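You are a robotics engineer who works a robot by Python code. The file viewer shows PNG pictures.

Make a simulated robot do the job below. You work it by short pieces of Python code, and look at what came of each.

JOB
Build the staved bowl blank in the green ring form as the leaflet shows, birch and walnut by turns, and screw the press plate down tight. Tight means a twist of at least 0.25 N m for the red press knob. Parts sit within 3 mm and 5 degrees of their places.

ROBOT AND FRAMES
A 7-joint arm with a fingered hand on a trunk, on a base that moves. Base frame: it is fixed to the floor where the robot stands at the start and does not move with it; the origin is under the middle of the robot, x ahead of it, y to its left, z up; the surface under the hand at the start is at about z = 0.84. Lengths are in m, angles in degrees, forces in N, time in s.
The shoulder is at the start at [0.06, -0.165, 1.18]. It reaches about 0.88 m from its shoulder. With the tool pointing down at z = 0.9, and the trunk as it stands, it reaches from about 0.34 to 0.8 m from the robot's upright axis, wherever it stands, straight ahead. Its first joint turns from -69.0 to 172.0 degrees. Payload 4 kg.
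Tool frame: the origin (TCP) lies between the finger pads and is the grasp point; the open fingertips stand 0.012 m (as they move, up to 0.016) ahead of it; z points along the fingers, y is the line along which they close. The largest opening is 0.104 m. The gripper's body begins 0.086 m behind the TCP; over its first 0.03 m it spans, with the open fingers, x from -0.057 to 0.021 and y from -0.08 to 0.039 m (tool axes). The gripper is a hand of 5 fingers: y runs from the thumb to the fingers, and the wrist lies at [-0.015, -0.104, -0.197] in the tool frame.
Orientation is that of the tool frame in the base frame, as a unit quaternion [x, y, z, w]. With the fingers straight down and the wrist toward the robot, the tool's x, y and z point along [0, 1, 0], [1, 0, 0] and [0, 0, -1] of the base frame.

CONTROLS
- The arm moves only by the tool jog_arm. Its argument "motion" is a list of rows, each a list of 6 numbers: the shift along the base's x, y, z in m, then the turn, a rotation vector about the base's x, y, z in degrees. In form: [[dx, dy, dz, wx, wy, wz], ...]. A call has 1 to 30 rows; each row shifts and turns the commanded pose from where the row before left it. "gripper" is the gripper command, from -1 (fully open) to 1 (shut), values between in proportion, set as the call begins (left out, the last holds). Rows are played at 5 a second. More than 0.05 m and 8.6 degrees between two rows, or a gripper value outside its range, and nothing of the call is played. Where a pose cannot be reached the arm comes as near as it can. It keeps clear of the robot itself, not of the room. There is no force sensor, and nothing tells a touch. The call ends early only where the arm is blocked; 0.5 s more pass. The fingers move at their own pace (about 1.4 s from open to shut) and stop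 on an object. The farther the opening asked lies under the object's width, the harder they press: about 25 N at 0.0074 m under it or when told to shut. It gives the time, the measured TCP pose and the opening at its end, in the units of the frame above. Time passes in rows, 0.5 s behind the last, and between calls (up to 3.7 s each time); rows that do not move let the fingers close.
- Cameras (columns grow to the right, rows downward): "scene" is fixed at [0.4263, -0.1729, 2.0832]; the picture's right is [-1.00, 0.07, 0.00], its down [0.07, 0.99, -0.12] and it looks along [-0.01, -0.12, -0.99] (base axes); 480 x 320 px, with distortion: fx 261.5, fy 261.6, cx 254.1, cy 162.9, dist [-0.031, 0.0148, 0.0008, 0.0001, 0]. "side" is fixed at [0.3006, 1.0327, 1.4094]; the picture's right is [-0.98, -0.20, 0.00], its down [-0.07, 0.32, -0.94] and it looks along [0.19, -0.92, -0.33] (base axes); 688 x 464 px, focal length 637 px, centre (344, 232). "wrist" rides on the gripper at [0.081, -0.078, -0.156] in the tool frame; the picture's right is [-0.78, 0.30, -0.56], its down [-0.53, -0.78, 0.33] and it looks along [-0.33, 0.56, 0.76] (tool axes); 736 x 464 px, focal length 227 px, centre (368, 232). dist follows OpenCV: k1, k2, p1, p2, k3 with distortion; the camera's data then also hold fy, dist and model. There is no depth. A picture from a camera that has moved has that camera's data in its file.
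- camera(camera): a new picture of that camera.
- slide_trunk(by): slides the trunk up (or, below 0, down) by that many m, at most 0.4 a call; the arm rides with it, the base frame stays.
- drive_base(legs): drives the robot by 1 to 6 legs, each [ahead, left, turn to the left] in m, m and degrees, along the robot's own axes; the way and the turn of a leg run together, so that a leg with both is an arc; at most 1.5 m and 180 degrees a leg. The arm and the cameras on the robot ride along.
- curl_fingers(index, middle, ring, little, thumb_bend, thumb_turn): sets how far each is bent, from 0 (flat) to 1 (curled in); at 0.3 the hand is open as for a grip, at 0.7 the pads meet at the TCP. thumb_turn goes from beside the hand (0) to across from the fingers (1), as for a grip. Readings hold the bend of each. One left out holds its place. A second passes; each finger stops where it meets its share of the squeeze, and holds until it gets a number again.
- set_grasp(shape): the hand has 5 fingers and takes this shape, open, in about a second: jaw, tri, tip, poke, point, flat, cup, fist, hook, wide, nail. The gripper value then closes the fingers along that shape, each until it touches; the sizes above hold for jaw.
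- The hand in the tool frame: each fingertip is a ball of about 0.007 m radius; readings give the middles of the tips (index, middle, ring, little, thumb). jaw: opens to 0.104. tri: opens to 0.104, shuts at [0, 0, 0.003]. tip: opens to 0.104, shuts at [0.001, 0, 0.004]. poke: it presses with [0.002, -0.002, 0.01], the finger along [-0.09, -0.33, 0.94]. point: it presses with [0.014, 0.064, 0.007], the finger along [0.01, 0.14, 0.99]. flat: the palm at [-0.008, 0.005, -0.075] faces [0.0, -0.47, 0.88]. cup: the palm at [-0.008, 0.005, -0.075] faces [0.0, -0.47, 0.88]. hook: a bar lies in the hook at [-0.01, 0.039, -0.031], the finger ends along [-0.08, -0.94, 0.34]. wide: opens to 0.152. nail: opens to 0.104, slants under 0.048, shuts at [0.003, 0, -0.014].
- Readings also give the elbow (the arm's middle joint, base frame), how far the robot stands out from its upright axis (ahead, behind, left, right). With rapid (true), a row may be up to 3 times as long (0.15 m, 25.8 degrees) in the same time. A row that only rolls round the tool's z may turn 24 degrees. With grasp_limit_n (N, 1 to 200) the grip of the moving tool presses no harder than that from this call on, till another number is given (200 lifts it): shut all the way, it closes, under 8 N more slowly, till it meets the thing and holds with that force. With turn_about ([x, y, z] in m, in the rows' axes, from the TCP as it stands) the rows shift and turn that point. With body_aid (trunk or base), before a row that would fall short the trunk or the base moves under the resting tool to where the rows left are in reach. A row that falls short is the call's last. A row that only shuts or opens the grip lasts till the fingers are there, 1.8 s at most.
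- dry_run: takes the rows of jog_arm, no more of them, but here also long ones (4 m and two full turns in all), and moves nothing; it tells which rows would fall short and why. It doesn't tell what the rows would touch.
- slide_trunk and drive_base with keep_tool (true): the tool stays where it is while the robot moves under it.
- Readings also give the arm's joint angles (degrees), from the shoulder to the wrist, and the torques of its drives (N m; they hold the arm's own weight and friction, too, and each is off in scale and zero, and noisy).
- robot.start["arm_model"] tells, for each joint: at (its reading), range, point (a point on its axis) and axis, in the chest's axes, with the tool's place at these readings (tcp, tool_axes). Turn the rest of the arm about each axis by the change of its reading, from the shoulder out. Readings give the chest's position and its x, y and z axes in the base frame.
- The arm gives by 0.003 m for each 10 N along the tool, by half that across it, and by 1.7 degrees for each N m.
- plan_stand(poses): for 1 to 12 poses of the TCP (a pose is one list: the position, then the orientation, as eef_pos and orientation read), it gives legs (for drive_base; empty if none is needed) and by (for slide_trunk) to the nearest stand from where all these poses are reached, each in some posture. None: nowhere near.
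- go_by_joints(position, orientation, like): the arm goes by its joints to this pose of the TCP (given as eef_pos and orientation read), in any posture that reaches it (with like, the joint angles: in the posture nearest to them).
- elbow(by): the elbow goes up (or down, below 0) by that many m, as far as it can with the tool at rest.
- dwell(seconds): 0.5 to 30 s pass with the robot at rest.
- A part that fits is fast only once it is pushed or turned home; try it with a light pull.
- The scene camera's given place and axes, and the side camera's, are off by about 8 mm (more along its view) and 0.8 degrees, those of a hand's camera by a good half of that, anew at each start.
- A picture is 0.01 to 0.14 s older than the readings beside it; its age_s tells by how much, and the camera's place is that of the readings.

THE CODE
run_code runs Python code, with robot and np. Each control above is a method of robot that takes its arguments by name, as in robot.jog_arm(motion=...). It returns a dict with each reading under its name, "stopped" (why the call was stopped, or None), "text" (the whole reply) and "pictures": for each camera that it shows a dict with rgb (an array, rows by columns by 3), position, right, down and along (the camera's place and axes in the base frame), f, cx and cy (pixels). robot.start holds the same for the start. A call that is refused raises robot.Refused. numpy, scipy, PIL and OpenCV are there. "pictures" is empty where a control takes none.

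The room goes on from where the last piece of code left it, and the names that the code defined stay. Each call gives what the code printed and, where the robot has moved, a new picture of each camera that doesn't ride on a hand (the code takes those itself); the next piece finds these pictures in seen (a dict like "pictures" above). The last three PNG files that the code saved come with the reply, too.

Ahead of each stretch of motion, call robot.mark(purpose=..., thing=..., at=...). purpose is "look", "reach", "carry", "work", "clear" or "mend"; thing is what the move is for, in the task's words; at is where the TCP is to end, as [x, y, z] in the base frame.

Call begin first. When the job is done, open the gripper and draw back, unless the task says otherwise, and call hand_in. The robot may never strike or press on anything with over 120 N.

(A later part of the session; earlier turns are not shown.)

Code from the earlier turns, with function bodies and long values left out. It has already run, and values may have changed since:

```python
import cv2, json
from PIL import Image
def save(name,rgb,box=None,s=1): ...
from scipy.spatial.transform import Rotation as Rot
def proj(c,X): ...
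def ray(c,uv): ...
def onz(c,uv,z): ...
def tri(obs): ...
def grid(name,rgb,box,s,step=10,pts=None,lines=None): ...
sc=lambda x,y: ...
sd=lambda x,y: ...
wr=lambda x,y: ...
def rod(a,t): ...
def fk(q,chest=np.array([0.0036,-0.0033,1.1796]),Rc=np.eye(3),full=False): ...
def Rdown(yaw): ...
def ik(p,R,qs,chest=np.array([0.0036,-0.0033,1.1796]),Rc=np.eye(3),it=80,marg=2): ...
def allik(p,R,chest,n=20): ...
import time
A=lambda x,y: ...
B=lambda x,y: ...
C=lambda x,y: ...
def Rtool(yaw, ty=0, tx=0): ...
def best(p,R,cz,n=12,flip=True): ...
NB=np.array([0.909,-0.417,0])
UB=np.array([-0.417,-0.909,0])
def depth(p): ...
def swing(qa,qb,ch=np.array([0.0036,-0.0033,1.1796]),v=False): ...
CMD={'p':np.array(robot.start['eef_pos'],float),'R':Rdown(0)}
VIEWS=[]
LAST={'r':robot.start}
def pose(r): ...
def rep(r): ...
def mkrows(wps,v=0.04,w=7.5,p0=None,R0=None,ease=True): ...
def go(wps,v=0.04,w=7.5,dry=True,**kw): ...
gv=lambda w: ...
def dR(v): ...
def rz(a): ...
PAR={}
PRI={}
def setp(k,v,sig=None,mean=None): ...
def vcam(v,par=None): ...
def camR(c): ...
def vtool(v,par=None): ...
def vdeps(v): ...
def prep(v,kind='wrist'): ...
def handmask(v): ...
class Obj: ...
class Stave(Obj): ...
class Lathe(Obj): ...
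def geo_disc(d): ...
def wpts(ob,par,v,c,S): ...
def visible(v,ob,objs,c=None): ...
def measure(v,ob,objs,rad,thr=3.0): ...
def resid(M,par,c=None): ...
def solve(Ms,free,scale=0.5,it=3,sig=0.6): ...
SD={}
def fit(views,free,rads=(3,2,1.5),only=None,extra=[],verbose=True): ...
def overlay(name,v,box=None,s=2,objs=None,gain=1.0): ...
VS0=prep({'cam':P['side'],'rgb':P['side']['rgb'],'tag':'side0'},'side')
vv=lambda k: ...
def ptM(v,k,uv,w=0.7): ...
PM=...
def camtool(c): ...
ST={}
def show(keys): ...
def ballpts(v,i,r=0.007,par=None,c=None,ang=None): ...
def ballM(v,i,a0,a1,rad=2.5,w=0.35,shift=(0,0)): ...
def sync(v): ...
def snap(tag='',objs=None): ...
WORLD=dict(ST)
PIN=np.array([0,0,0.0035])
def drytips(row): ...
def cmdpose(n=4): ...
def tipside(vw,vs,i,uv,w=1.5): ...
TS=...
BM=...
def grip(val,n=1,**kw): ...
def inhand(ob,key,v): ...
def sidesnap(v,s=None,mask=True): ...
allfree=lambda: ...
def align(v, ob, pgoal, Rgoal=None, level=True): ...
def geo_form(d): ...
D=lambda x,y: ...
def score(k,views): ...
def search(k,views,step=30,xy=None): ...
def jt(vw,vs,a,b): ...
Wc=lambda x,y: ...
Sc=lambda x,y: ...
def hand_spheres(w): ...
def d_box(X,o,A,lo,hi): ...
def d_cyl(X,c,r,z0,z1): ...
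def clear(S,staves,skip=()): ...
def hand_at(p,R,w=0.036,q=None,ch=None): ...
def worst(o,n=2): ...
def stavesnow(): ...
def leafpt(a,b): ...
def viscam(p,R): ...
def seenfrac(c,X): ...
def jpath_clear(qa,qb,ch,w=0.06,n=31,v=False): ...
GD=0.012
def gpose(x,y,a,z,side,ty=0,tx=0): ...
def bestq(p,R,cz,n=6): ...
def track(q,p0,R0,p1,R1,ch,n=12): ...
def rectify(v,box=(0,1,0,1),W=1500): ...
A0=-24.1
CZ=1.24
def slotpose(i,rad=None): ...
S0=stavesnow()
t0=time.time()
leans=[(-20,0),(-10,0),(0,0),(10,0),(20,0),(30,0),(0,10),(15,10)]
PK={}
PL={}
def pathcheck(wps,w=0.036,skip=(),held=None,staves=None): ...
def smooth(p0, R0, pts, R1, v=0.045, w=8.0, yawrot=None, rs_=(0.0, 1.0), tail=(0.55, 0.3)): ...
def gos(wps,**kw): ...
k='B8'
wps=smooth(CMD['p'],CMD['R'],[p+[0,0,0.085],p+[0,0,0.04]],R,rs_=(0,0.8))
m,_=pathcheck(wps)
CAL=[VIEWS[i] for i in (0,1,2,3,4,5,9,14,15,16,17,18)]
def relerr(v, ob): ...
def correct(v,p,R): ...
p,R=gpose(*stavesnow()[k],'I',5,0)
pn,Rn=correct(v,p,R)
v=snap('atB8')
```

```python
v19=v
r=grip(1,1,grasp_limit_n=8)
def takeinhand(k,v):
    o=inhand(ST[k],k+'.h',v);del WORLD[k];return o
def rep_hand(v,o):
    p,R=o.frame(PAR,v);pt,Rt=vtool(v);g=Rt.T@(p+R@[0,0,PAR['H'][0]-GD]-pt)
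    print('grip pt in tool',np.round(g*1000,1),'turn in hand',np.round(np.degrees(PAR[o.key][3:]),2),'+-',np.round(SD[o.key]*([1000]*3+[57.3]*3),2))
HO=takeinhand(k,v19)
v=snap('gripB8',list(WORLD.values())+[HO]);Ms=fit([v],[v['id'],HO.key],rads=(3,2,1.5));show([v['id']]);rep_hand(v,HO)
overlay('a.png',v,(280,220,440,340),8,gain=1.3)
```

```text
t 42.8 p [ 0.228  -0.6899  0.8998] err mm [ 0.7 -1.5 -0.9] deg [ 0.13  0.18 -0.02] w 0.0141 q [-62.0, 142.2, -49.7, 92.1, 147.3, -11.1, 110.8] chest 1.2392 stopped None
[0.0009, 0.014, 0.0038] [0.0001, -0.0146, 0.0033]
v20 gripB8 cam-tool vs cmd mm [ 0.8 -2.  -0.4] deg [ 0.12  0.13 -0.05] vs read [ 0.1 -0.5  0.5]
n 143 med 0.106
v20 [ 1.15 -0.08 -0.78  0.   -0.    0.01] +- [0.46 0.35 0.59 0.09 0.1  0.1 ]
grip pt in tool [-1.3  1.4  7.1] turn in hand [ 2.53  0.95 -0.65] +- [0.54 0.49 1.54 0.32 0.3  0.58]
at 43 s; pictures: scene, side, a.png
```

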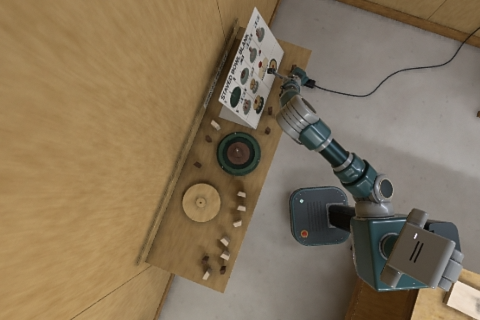

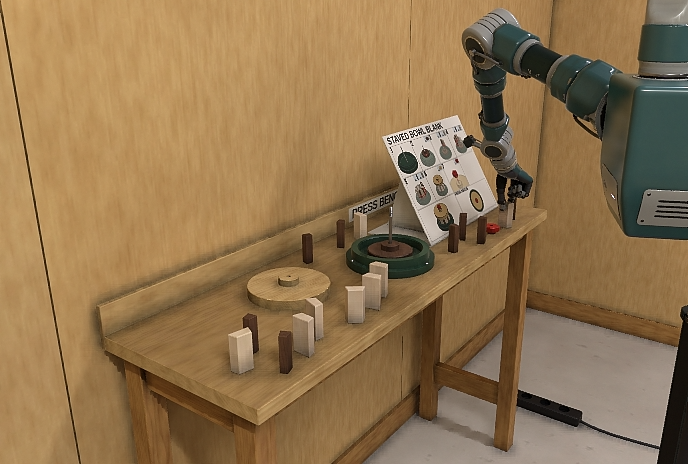

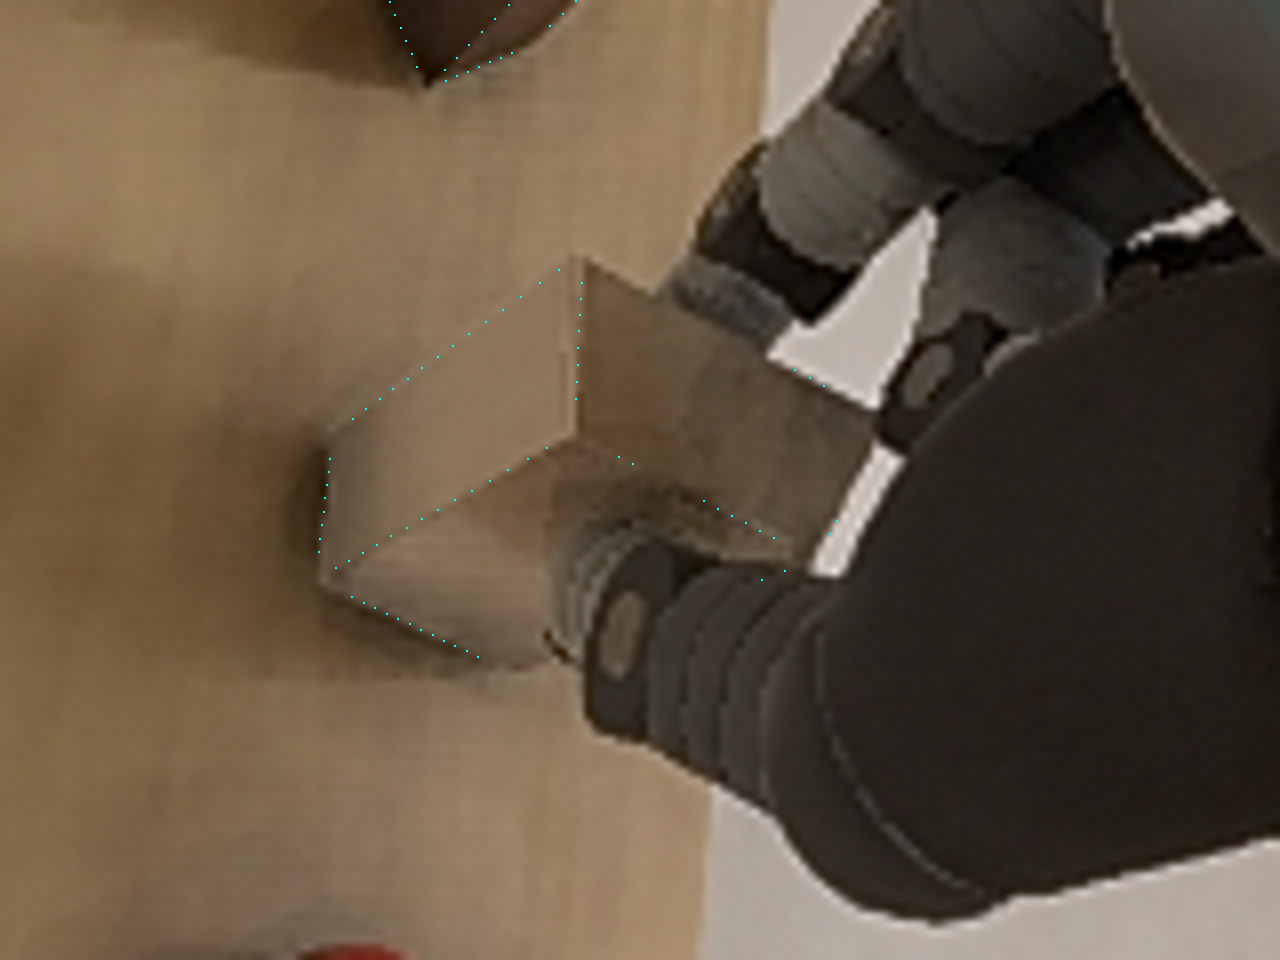

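```python
class Held(Stave):
    def __init__(s,k,Rref): s.key=k+'.h';s.dk=k[0]+'.d';s.mode='hand';s.Rref=Rref;s.name=k
    def frame(s,par,v=None):
        q=par[s.key];pt,Rt=vtool(v,par);R=Rt@dR(q[3:])@s.Rref;return pt+Rt@q[:3]-R@np.array([0,0,par['H'][0]-GD]),R
def takeinhand(k,v):
    g,Rr=relerr(v,ST[k]);g=g+PIN;g[1]=0.0002
    setp(k+'.h',np.r_[g,0,0,0],[0.0006,0.0006,0.0007]+[np.radians(3)]*3);WORLD.pop(k,None);return Held(k,Rr)
def rep_hand(v,o):
    print('in hand',np.round(PAR[o.key][:3]*1000,1),np.round(np.degrees(PAR[o.key][3:]),2),'+-',np.round(SD[o.key]*([1000]*3+[57.3]*3),2))
HO=takeinhand(k,v19);v['objs']=list(WORLD.values())+[HO];Ms=fit([v],[v['id'],HO.key],rads=(3,2,1.5));rep_hand(v,HO)
def held_spheres(o):
    q=PAR[o.key];R=dR(q[3:])@o.Rref;b=q[:3]-R@np.array([0,0,PAR['H'][0]-GD]);ys=[-0.011,0,0.011] if o.name[0]=='B' else [0]
    return np.array([np.r_[b+R@[0,y,z],0.012] for y in ys for z in np.linspace(0.01,0.06,4)])
def tool_for(o,x,y,a,z):
    q=PAR[o.key];Rs=rz(a);Rt=Rs@(dR(q[3:])@o.Rref).T;return np.array([x,y,z+PAR['H'][0]-GD])-Rt@q[:3],Rt
def bench(lat,dep,z):
    F=PAR['form'][:2];X=np.r_[F,0]+UB*lat+NB*dep;X[2]=z;return X
x,y,a,z=slotpose(0);ph,Rh=tool_for(HO,x,y,a,z+0.032)
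for via in [bench(0.12,-0.07,1.05)]:
  wps=smooth(CMD['p'],CMD['R'],[CMD['p']+[0,0,0.125],via,ph+[0,0,0.13],ph],Rh,rs_=(0.1,0.7))
  m,mh=pathcheck(wps,0.018,held=held_spheres(HO),skip=['table']);rows=mkrows(wps,w=8.55)[0];print(len(rows),robot.dry_run(motion=rows[:30])['text'])
q=np.array(LAST['r']['joint angles']);ch=np.array(LAST['r']['chest position'])
for wp in wps:
    q,ok=ik(wp[0],wp[1],q,ch);print(wp[0],np.round(q),ok)
```

```text
n 141 med 0.11
in hand [-0.3  0.3  4.5] [ 2.14  0.7  -0.5 ] +- [0.25 0.27 0.56 0.24 0.24 0.57]
clear [('rod', 14), ('W8', 40), ('form', 61)] held [('form', 10), ('rod', 37), ('W8', 49)] q~ [-47. 128.   6. 101.  47. -24. 104.]
21 every row is in reach
fingertips at the last pose, as now bent (base frame): [[0.571, -0.407, 0.945], [0.548, -0.412, 1.001], [0.537, -0.425, 1.008], [0.532, -0.435, 1.013], [0.545, -0.396, 0.945]]
[ 0.2273 -0.6884  0.9224] [-58. 143. -51.  93. 147. -13. 109.] True
[ 0.2285 -0.6867  0.9655] [-50. 145. -55.  96. 146. -16. 106.] True
[ 0.2338 -0.6789  0.9924] [-40. 145. -56. 100. 123. -16. 117.] True
[ 0.2457 -0.6616  1.0117] [-30. 145. -56. 105. 100. -19. 128.] True
[ 0.2607 -0.6398  1.0231] [-22. 145. -54. 110.  85. -22. 134.] True
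[ 0.2766 -0.6168  1.0304] [-17. 145. -52. 114.  76. -25. 135.] True
[ 0.2928 -0.5934  1.0352] [-13. 145. -51. 117.  68. -26. 136.] True
[ 0.3091 -0.5697  1.0382] [-11. 145. -49. 120.  61. -26. 136.] True
[ 0.326  -0.5464  1.0407] [ -9. 145. -47. 123.  56. -26. 135.] True
[ 0.3441 -0.524   1.0435] [ -8. 145. -44. 124.  52. -25. 134.] True
[ 0.3633 -0.5026  1.0466] [ -8. 145. -42. 125.  48. -24. 131.] True
[ 0.3839 -0.4827  1.0498] [ -8. 145. -39. 125.  46. -22. 129.] True
[ 0.4061 -0.4645  1.0534] [-10. 145. -35. 124.  44. -19. 126.] True
[ 0.43   -0.4487  1.0573] [-12. 145. -32. 122.  42. -14. 123.] True
[ 0.4555 -0.4358  1.0615] [-14. 145. -29. 118.  41.  -9. 119.] True
[ 0.4909 -0.4238  1.0666] [-19. 145. -23. 113.  61.  -8. 100.] True
[ 0.5317 -0.4109  1.0619] [-25. 145. -16. 108.  74. -11.  90.] True
[ 0.5556 -0.4033  1.0288] [-33. 140.  -7. 104.  66. -16.  95.] True
[ 0.5582 -0.4025  0.9856] [-40. 133.  -0. 102.  55. -22. 100.] True
[ 0.5582 -0.4025  0.9617] [-44. 130.   4. 101.  50. -23. 103.] True
[ 0.5582 -0.4025  0.9487] [-47. 128.   6. 101.  47. -24. 104.] True
at 43 s; pictures: scene, side
```

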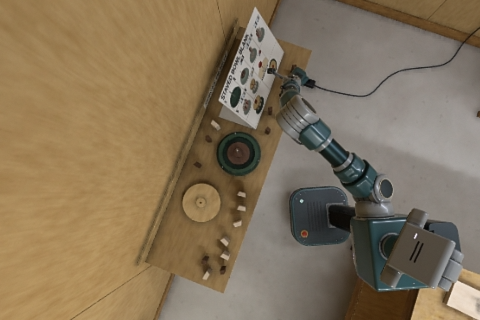

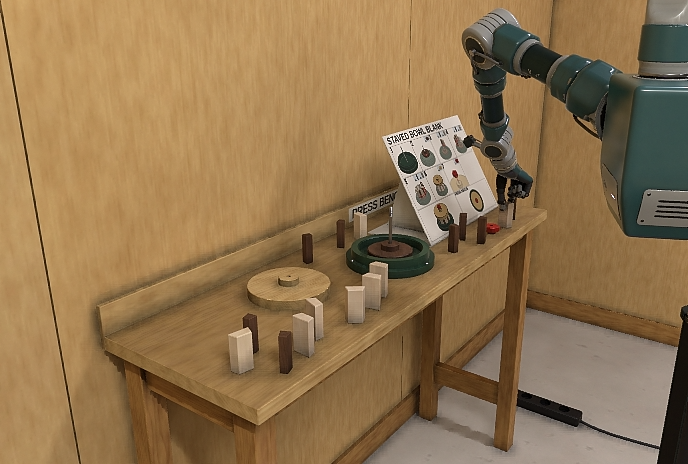

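```python
robot.mark(purpose='carry',thing='birch stave',at=(ph-[0,0,0.032]).tolist())
r=gos(wps,grasp_limit_n=4)
def lookheld(tag,side=True,rads=(3,2,1.5)):
    v=snap(tag,list(WORLD.values())+[HO]);vv=[v]
    Ms=fit(vv,[v['id'],HO.key],rads=rads,verbose=False)
    if side: v['side']=sidesnap(v);vv.append(v['side']);Ms=fit(vv,[v['id'],HO.key],rads=(2,1.5),verbose=False)
    n=sum(len(M['r']) for M in Ms if M['ob'] is HO and M['v'] is v);print(' held pts',n,'med',np.round(np.median(np.abs(np.concatenate([M['r'] for M in Ms if M['ob'] is HO]))),2),end=' ');rep_hand(v,HO);return v
def slot_err(p,R,i):
    x,y,a,z=slotpose(i);Q=rz(a);e=Q.T@(p-[x,y,z]);top=Q.T@(p+R[:,2]*PAR['H'][0]-[x,y,z+PAR['H'][0]]);rv=np.degrees(Rot.from_matrix(Q.T@R).as_rotvec())
    return 'foot(rad,tan,up) %s top %s turn %s'%(np.round(e*1000,1),np.round(top[:2]*1000,1),np.round(rv,1))
v=lookheld('hover0');print(slot_err(*HO.frame(PAR,v),0))
overlay('a.png',v,(220,170,480,420),5,gain=1.4);overlay('b.png',v['side'],(320,150,460,290),7)
```

```text
t 47.5 p [ 0.559  -0.4035  0.9505] err mm [ 0.8 -1.   1.8] deg [-0.1  -0.22  0.04] w 0.0142 q [-46.9, 123.1, 10.8, 101.8, 49.4, -29.3, 96.4] chest 1.2405 stopped None
v21 hover0 cam-tool vs cmd mm [ 0.4 -1.3  0.2] deg [-0.06 -0.01 -0.01] vs read [-0.4 -0.2 -1.6]
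 held pts 65 med 0.23 in hand [-0.2 -0.   4.3] [0.03 0.51 0.32] +- [0.21 0.25 0.44 0.25 0.23 0.57]
foot(rad,tan,up) [ 2.7  0.3 32.2] top [0.3 0.7] turn [-0.3 -2.1 -1. ]
at 47 s; pictures: scene, side, a.png, b.png
```

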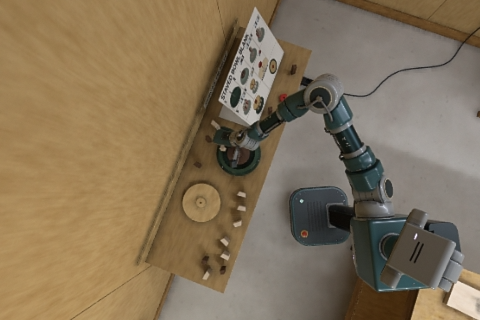

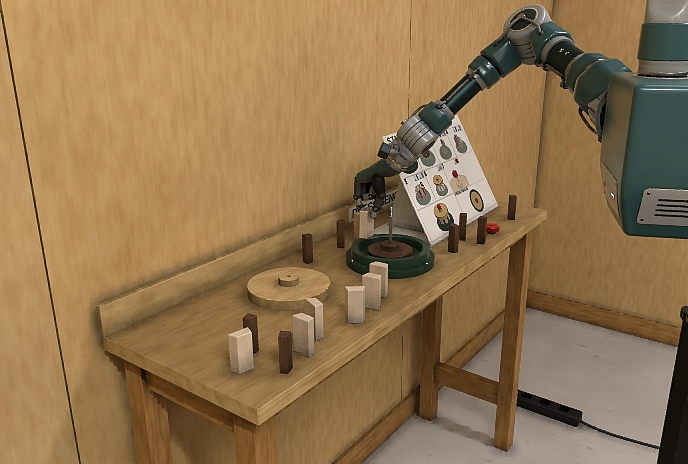

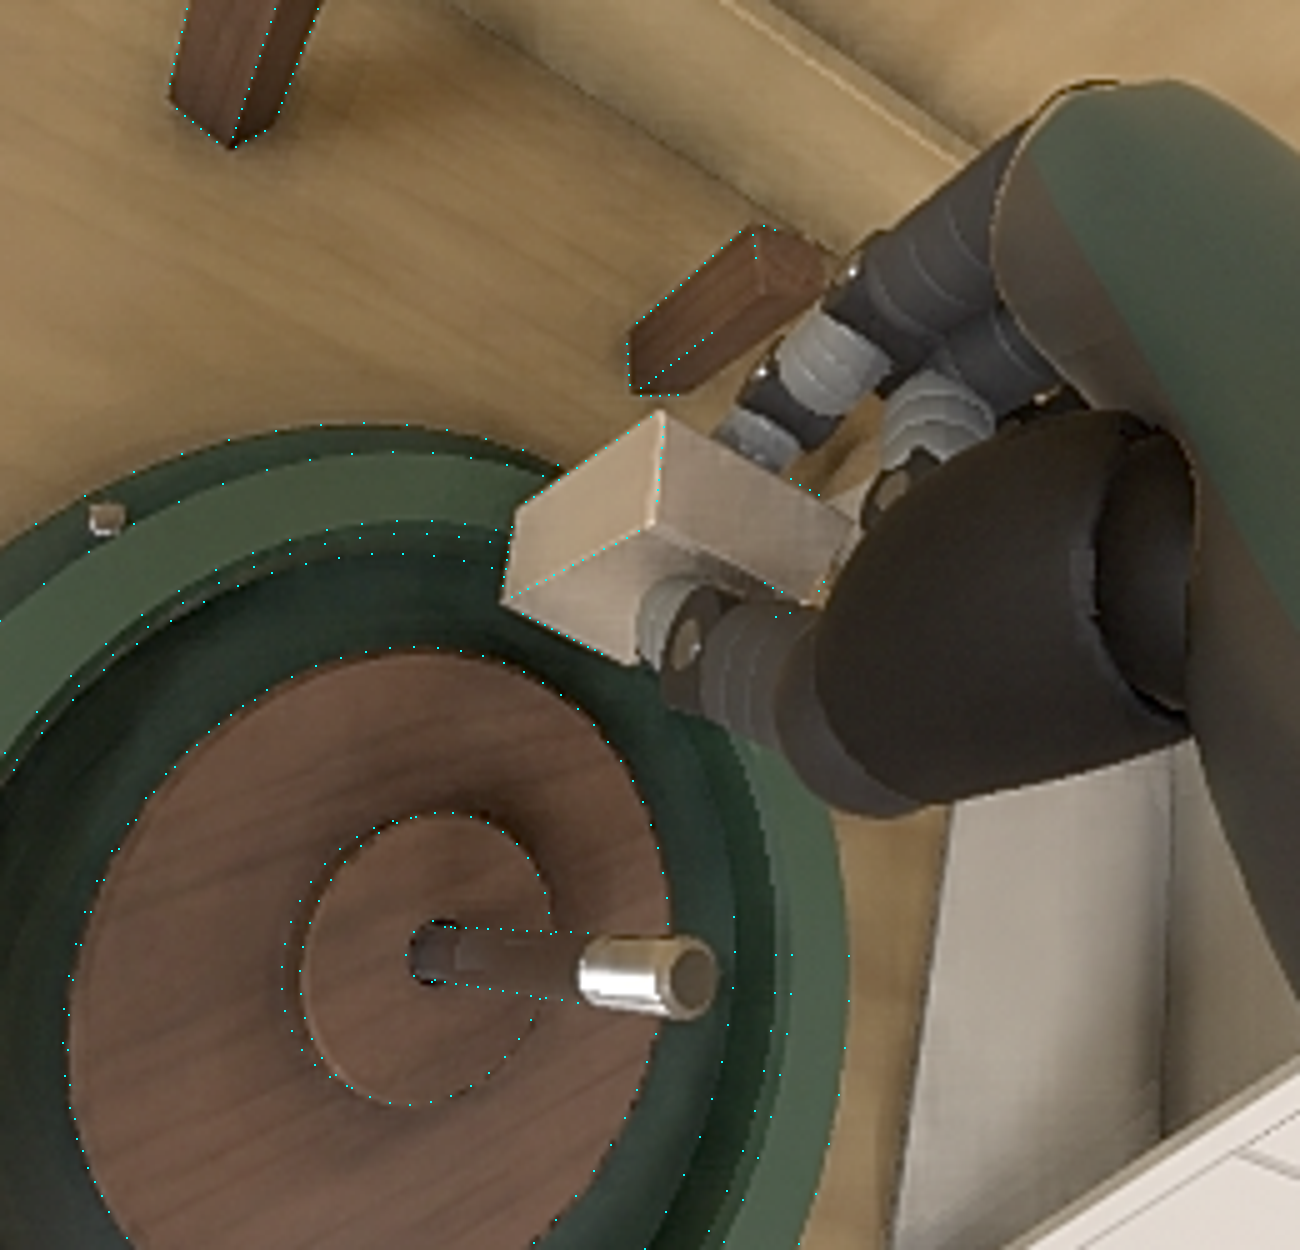

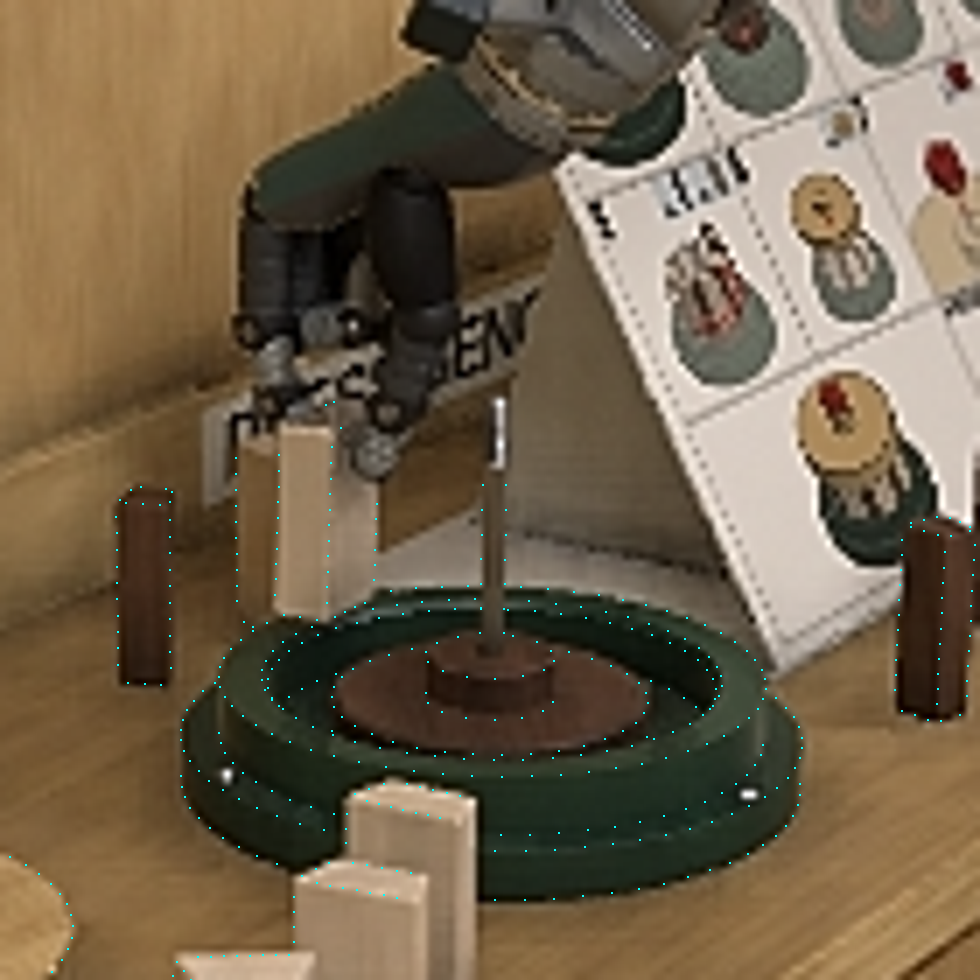

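```python
def slotpose(i,rad=None):
    a=np.radians(A0+22.5*i);r=(0.0635 if i%2==0 else 0.0650) if rad is None else rad
    F=PAR['form'][:2];return (F[0]+r*np.cos(a),F[1]+r*np.sin(a),a,PAR['zt'][0]+PAR['form.d'][0])
def goal(v,i,dr=0,dt=0,dz=0,dyaw=0):
    x,y,a,z=slotpose(i);return align(v,HO,np.array([x,y,z])+rz(a)@[dr,dt,dz],rz(a+np.radians(dyaw)))
pn,Rn=goal(v,0,dz=0.015)
r=go([(pn+[0,0,0.010],Rn,0.008),(pn,Rn,0.005)])
v=lookheld('mid0');print(slot_err(*HO.frame(PAR,v),0))
```

```text
t 48.4 p [ 0.5578 -0.4031  0.9305] err mm [ 0.3 -0.3 -1. ] deg [-0.25  0.08  0.08] w 0.0145 q [-50.6, 124.6, 11.0, 99.0, 51.9, -25.8, 94.8] chest 1.2405 stopped None
v22 mid0 cam-tool vs cmd mm [ 1.9 -0.8 -1.3] deg [-0.13  0.16  0.04] vs read [ 1.6 -0.5 -0.3]
 held pts 73 med 0.16 in hand [-0.2  0.6  3.9] [ 3.    0.57 -1.04] +- [0.22 0.22 0.47 0.19 0.23 0.52]
foot(rad,tan,up) [-1.2  0.5 14.4] top [2.3 0.6] turn [0.  2.9 1.6]
at 48 s; pictures: scene, side
```

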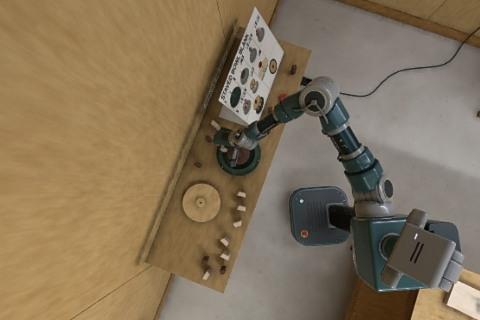

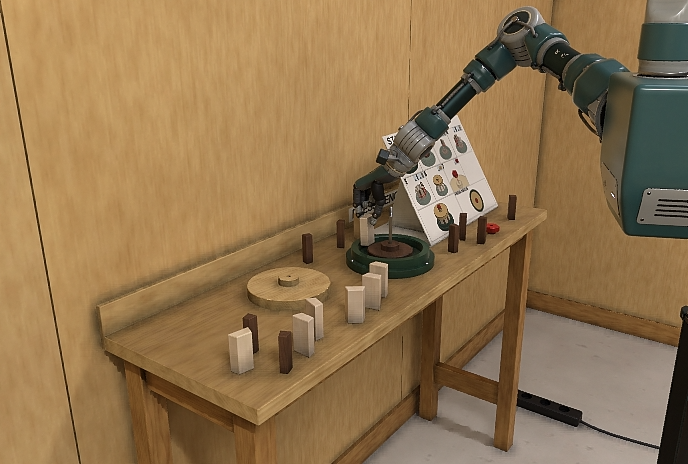

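```python
print(LAST['r']['fingertips'],VIEWS[21]['tips'][[0,4]])
a=np.array(overlay(None,VIEWS[22],(300,235,410,325),8,gain=1.5));b=np.array(Image.fromarray((255*(VIEWS[21]['rgb']/255.)**(1/1.5)).astype(np.uint8)).crop((300,235,410,325)).resize((880,720),Image.BICUBIC))
Image.fromarray(np.vstack([a,b])).save('a.png');overlay('b.png',v['side'],(340,190,410,260),12,gain=1.3)
```

```text
[[0.0009, 0.0153, 0.0038], [-0.0085, -0.0043, -0.0557], [-0.0254, -0.0045, -0.062], [-0.0357, -0.0067, -0.0682], [0.0001, -0.0146, 0.0033]] [[ 0.0009  0.014   0.0038]
 [ 0.0001 -0.0146  0.0033]]
at 48 s; pictures: a.png, b.png
```

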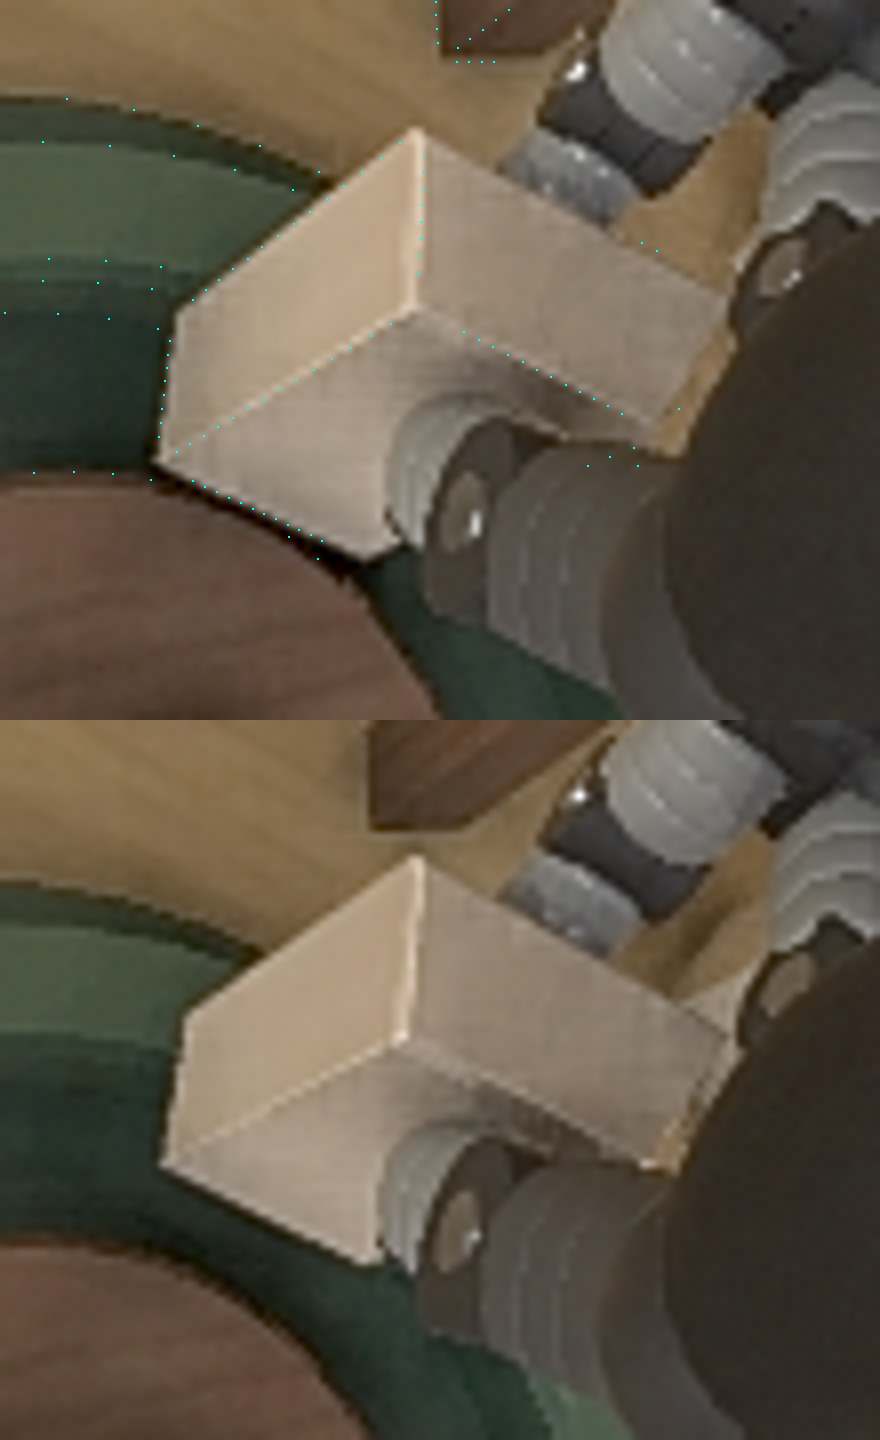

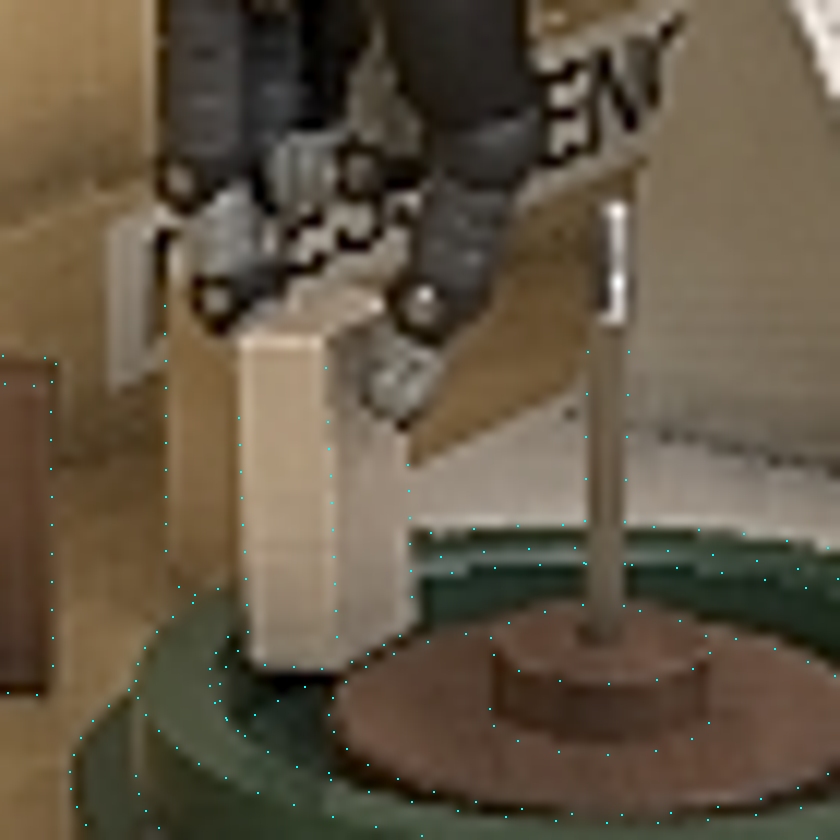

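```python
def unwrap(v,z,r0=0.066,r1=0.084,a0=-180,a1=180,W=1440,Hh=180):
    c=vcam(v);aa,rr=np.meshgrid(np.radians(np.linspace(a0,a1,W)),np.linspace(r1,r0,Hh));F=PAR['form'][:2]
    X=np.c_[F[0]+(rr*np.cos(aa)).ravel(),F[1]+(rr*np.sin(aa)).ravel(),np.full(aa.size,z)]
    u=(proj(c,X)-0.5).reshape(Hh,W,2).astype(np.float32);im=cv2.remap(v['rgb'],u[...,0],u[...,1],cv2.INTER_CUBIC)
    im=(255*np.clip(im/110.,0,1)**0.6).astype(np.uint8)
    for r_ in (0.072,0.074,0.076,0.078): im[int((r1-r_)/(r1-r0)*(Hh-1)),::12]=(255,255,0)
    return im
zw=PAR['zt'][0]+PAR['form.d'][5]
Image.fromarray(np.vstack([unwrap(VIEWS[i],zw) for i in (14,12,15,21,22,16)])).save('a.png')
for i in (14,12,15,21,22,16):
    d=vcam(VIEWS[i])['position']-[*PAR['form'][:2],zw];print(i,np.hypot(*d[:2]),np.degrees(np.arctan2(d[1],d[0])),d[2])
```

```text
14 0.07538681678995661 157.10759819582387 0.1812447216666886
12 0.07388147902865318 156.7005972895622 0.21557145279228407
15 0.07520134031264057 156.4558739558661 0.30157153626333044
21 0.07050294589155605 77.91674714082802 0.22655363552106222
22 0.06766469263007498 73.97597947687927 0.211450523514088
16 0.25313938723880136 -168.1800089498823 0.3392502517019842
at 48 s; pictures: a.png
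```

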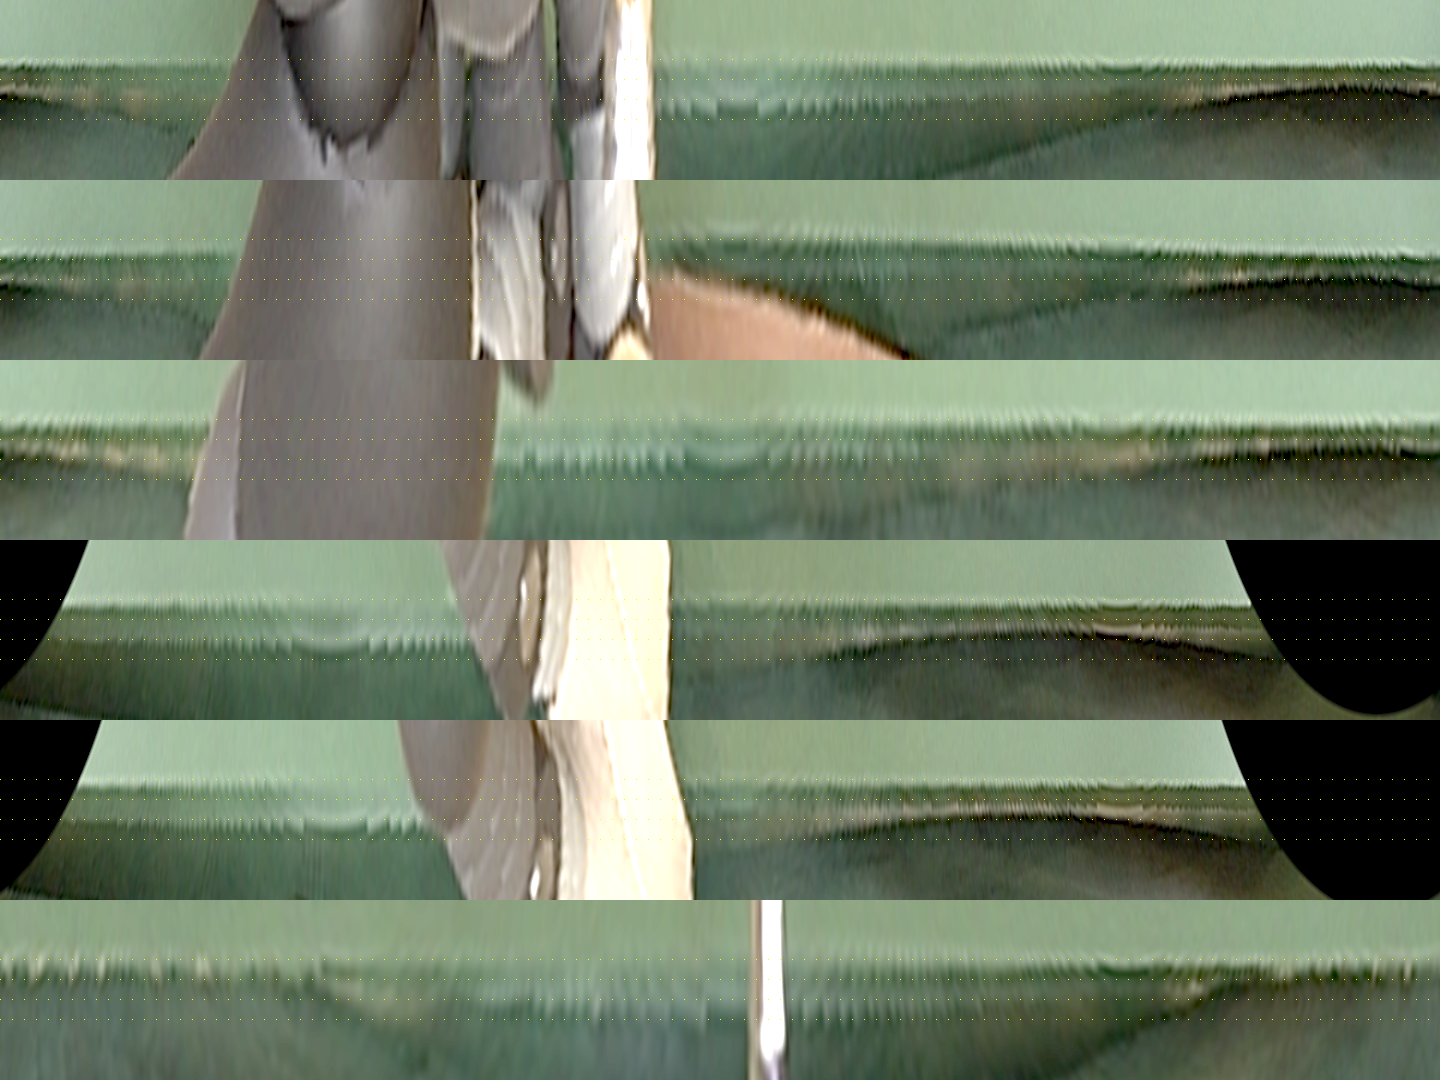

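```python
PAR['form.d'][8]=0.0752;PRI['form.d'][0][8]=0.0752;PRI['form.d'][1][8]=0.0001
for i in range(4,len(VIEWS)):
    x=VIEWS[i];pt,Rt=vtool(x)
    print(i,x['tag'].ljust(10),'fit-cmd',np.round((pt-x['cmd'][0])*1000,1),np.round(np.degrees(Rot.from_matrix(Rt@x['cmd'][1].T).as_rotvec()),2),'step',np.round((x['cmd'][0]-VIEWS[i-1]['cmd'][0])*1000,1),'read-fit',np.round((x['read'][0]-pt)*1000,1),'cam-fit',np.round((x['tool'][0]-pt)*1000,1))
```

```text
4 atdisc2    fit-cmd [-1.3  1.7  0.1] [0.06 0.15 0.08] step [-48.2 -78.3  -0.5] read-fit [-0.5 -0.4 -0.5] cam-fit [ 0.7  0.4 -1.4]
5 atdisc3    fit-cmd [-2.1  1.2  1. ] [0.15 0.12 0.05] step [ 4.3 -2.7 -5.8] read-fit [-1.3  0.5  0.7] cam-fit [ 1.2 -1.   0.2]
6 discgrip   fit-cmd [0.2 0.7 1.7] [0.2  0.04 0.03] step [0. 0. 0.] read-fit [-1.3  1.2  1. ] cam-fit [0. 0. 0.]
7 discgrip2  fit-cmd [-2.   0.8 -0.5] [0.14 0.24 0.09] step [0. 0. 3.] read-fit [-0.7 -0.4  0.2] cam-fit [0. 0. 0.]
8 disclift   fit-cmd [ 0.4  2.6 -0. ] [0.07 0.12 0.06] step [ -5. -10.  60.] read-fit [-1.3 -1.3  0.8] cam-fit [0. 0. 0.]
9 dischover  fit-cmd [-0.3  1.4  0.8] [0.1  0.06 0.06] step [-241.4 -344.5   86.6] read-fit [-0.3  0.4  0.1] cam-fit [ 0.   0.1 -0.1]
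10 dischover2 fit-cmd [-1.6  1.2  0.1] [-0.23  0.3   0.12] step [ 0.7 -1.  -9.5] read-fit [ 0.6 -0.8  1.2] cam-fit [0. 0. 0.]
11 discin     fit-cmd [-0.7  0.9 -0.8] [-0.25  0.31  0.04] step [ 1.5 -0.2 -8. ] read-fit [-1.2  1.   1.7] cam-fit [0. 0. 0.]
12 discmid    fit-cmd [ 0.2  1.3 -0.4] [-0.19  0.27  0.08] step [ -0.3   0.  -75. ] read-fit [-1.1  1.3  1.7] cam-fit [0. 0. 0.]
13 discdown   fit-cmd [-1.3  2.1  3.2] [-0.08 -0.08  0.16] step [  0.    0.  -39.7] read-fit [ 0.  -0.2  0.7] cam-fit [0. 0. 0.]
14 discopen   fit-cmd [-0.4  1.9 -0.2] [-0.07 -0.04  0.21] step [0.  0.  5.5] read-fit [ 0.  -0.8  1. ] cam-fit [-0.2  0.3  0.6]
15 discclear  fit-cmd [-0.   2.5  0.1] [-0.09 -0.02  0.13] step [  0.   0. 120.] read-fit [-0.2  0.3  0.4] cam-fit [ 0.5 -0.1  0.4]
16 A          fit-cmd [0.1 4.1 0.5] [0.04 0.16 0.25] step [-170.9 -141.5   62.6] read-fit [ 0.7 -0.6  0.4] cam-fit [0.1 1.1 0.4]
17 look       fit-cmd [ 0.7 -0.2 -1.9] [-0.22  0.07  0.19] step [ -90. -195.  -55.] read-fit [-2.4  0.1  1.9] cam-fit [ 0.1 -0.3 -1.6]
18 hoverB8    fit-cmd [ 1.8 -2.4 -2.1] [ 0.02 -0.05  0.04] step [-11.1  24.9 -76.1] read-fit [-0.5  0.5  1.9] cam-fit [ 0.2 -0.3 -0.4]
19 atB8       fit-cmd [ 1.7 -2.8 -1.2] [ 0.15  0.13 -0.  ] step [ -1.6   1.8 -38.2] read-fit [-0.7  1.3 -0.2] cam-fit [-0.7  0.8  0.3]
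20 gripB8     fit-cmd [ 1.9 -2.1 -1.2] [ 0.12  0.13 -0.04] step [0. 0. 0.] read-fit [-1.2  0.5  0.3] cam-fit [-1.2  0.1  0.8]
21 hover0     fit-cmd [1.2 0.1 0. ] [-0.07 -0.01  0.02] step [330.9 285.9  48. ] read-fit [-0.4 -1.1  1.8] cam-fit [-0.8 -1.4  0.2]
22 mid0       fit-cmd [ 2.3  0.1 -1. ] [-0.09  0.09  0.07] step [ -0.7  -0.3 -17.2] read-fit [-2.  -0.4  0. ] cam-fit [-0.4 -1.  -0.3]
at 48 s; pictures: none, as the robot has not moved
```

```python
pn,Rn=goal(v,0,dz=0.0)
r=go([(pn+[0,0,0.0135],Rn,0.004),(pn+[0,0,0.004],Rn,0.005),(pn,Rn,0.003)])
v=lookheld('down0');print(slot_err(*HO.frame(PAR,v),0),r['fingertips'][0],r['fingertips'][4],(vtool(v)[0]-CMD['p'])*1000)
overlay('a.png',v,(280,220,430,340),8,gain=1.5);overlay('b.png',v['side'],(340,190,410,260),12,gain=1.3)
```

```text
t 49.7 p [ 0.5571 -0.4025  0.9179] err mm [1.5 0.  0.8] deg [0.   0.13 0.02] w 0.0146 q [-54.7, 120.0, 16.5, 100.9, 40.7, -31.1, 102.0] chest 1.2405 stopped None
v23 down0 cam-tool vs cmd mm [ 1.6 -0.7  2.1] deg [-0.17 -0.02  0.03] vs read [ 0.1 -0.8  1.2]
 held pts 60 med 0.14 in hand [-0.2  0.7  3.8] [ 3.12  0.5  -1.12] +- [0.22 0.23 0.46 0.35 0.23 0.61]
foot(rad,tan,up) [-1.  -0.2  1.4] top [-1.  -0.2] turn [-0.  -0.   0.1] [0.0009, 0.0153, 0.0038] [0.0001, -0.0146, 0.0033] [1.2962 0.4851 0.3286]
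at 50 s; pictures: scene, side, a.png, b.png
```

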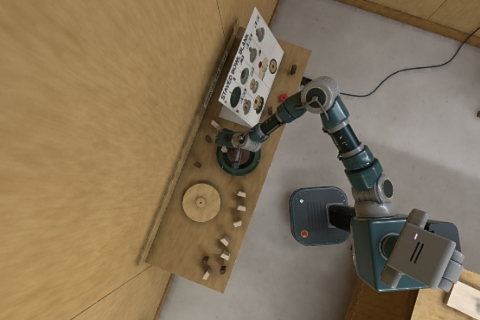

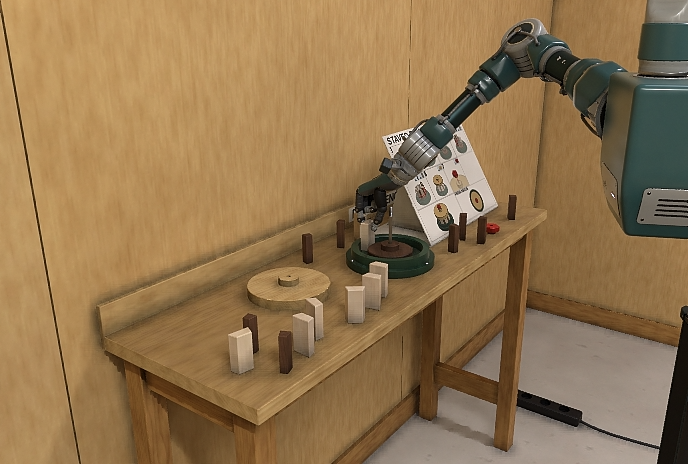

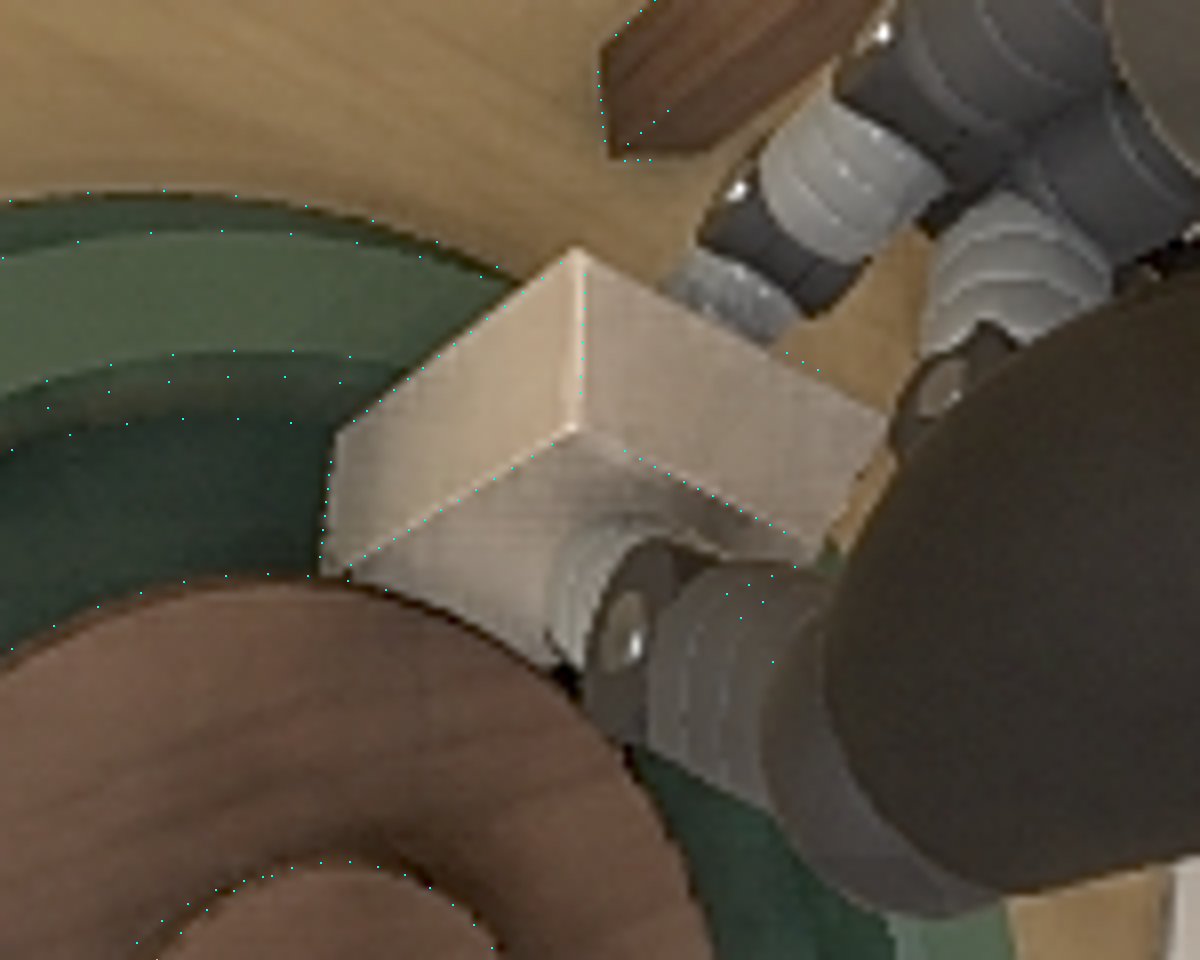

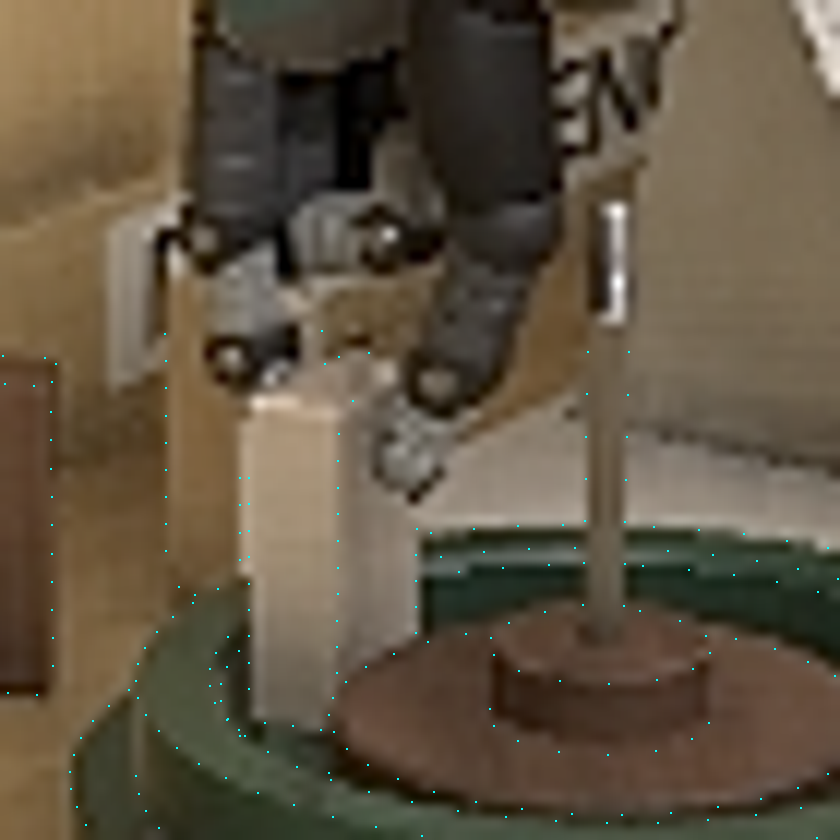

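```python
pn,Rn=goal(v,0,dz=-0.0002)
r=go([(pn,Rn,0.004)])
robot.mark(purpose='clear',thing='birch stave',at=(CMD['p']+[0,0,0.05]).tolist())
r=grip(gv(0.032),1)
PLACED={}
def putdown(i):
    k=HO.name;x,y,a,z=slotpose(i);key='s%d'%i;setp(key,[x,y,a],[0.003,0.003,0.1]);o=Stave(key,k[0]+'.d',mode='form');WORLD[k]=o;PLACED[i]=o;return o
o=putdown(0)
def lookring(tag,keys,rads=(3,2,1.5,1.2)):
    v=snap(tag);Ms=fit([v],[v['id']]+keys,rads=rads,verbose=False)
    for i,o in PLACED.items():
        if o.key in keys:
            M=[M for M in Ms if M['ob'] is o]
            print(' slot',i,slot_err(*o.frame(PAR),i).split(' top')[0],'yaw',np.round((np.degrees(PAR[o.key][2])-A0-22.5*i+180)%360-180,1),'+-',np.round(SD[o.key]*[1000,1000,57.3],2),'n',sum(len(m['r']) for m in M),'med',np.round(np.median(np.abs(M[0]['r'])),2) if M else None)
    return v
v=lookring('open0',['s0']);overlay('a.png',v,(280,220,430,340),8,gain=1.5)
```

```text
t 50.4 p [ 0.5558 -0.402   0.9183] err mm [-0.8  0.8  2.8] deg [-0.06 -0.07  0.08] w 0.0148 q [-55.2, 120.1, 16.8, 100.6, 40.4, -31.0, 102.2] chest 1.2406 stopped None
t 51.9 p [ 0.5574 -0.4024  0.9146] err mm [ 0.8  0.4 -0.9] deg [ 0.05 -0.   -0.07] w 0.0313 q [-55.3, 120.0, 16.8, 100.6, 40.3, -31.0, 102.3] chest 1.2405 stopped None
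[-0.0003, 0.0234, 0.0044] [-0.0005, -0.0228, 0.0026]
v24 open0 cam-tool vs cmd mm [ 0.9  0.6 -0.6] deg [-0.08 -0.08  0.07] vs read [0.1 0.2 0.3]
 slot 0 foot(rad,tan,up) [-1. -0.  0.] yaw -0.0 +- [0.16 0.16 0.56] n 59 med 0.24
at 52 s; pictures: scene, side, a.png
```

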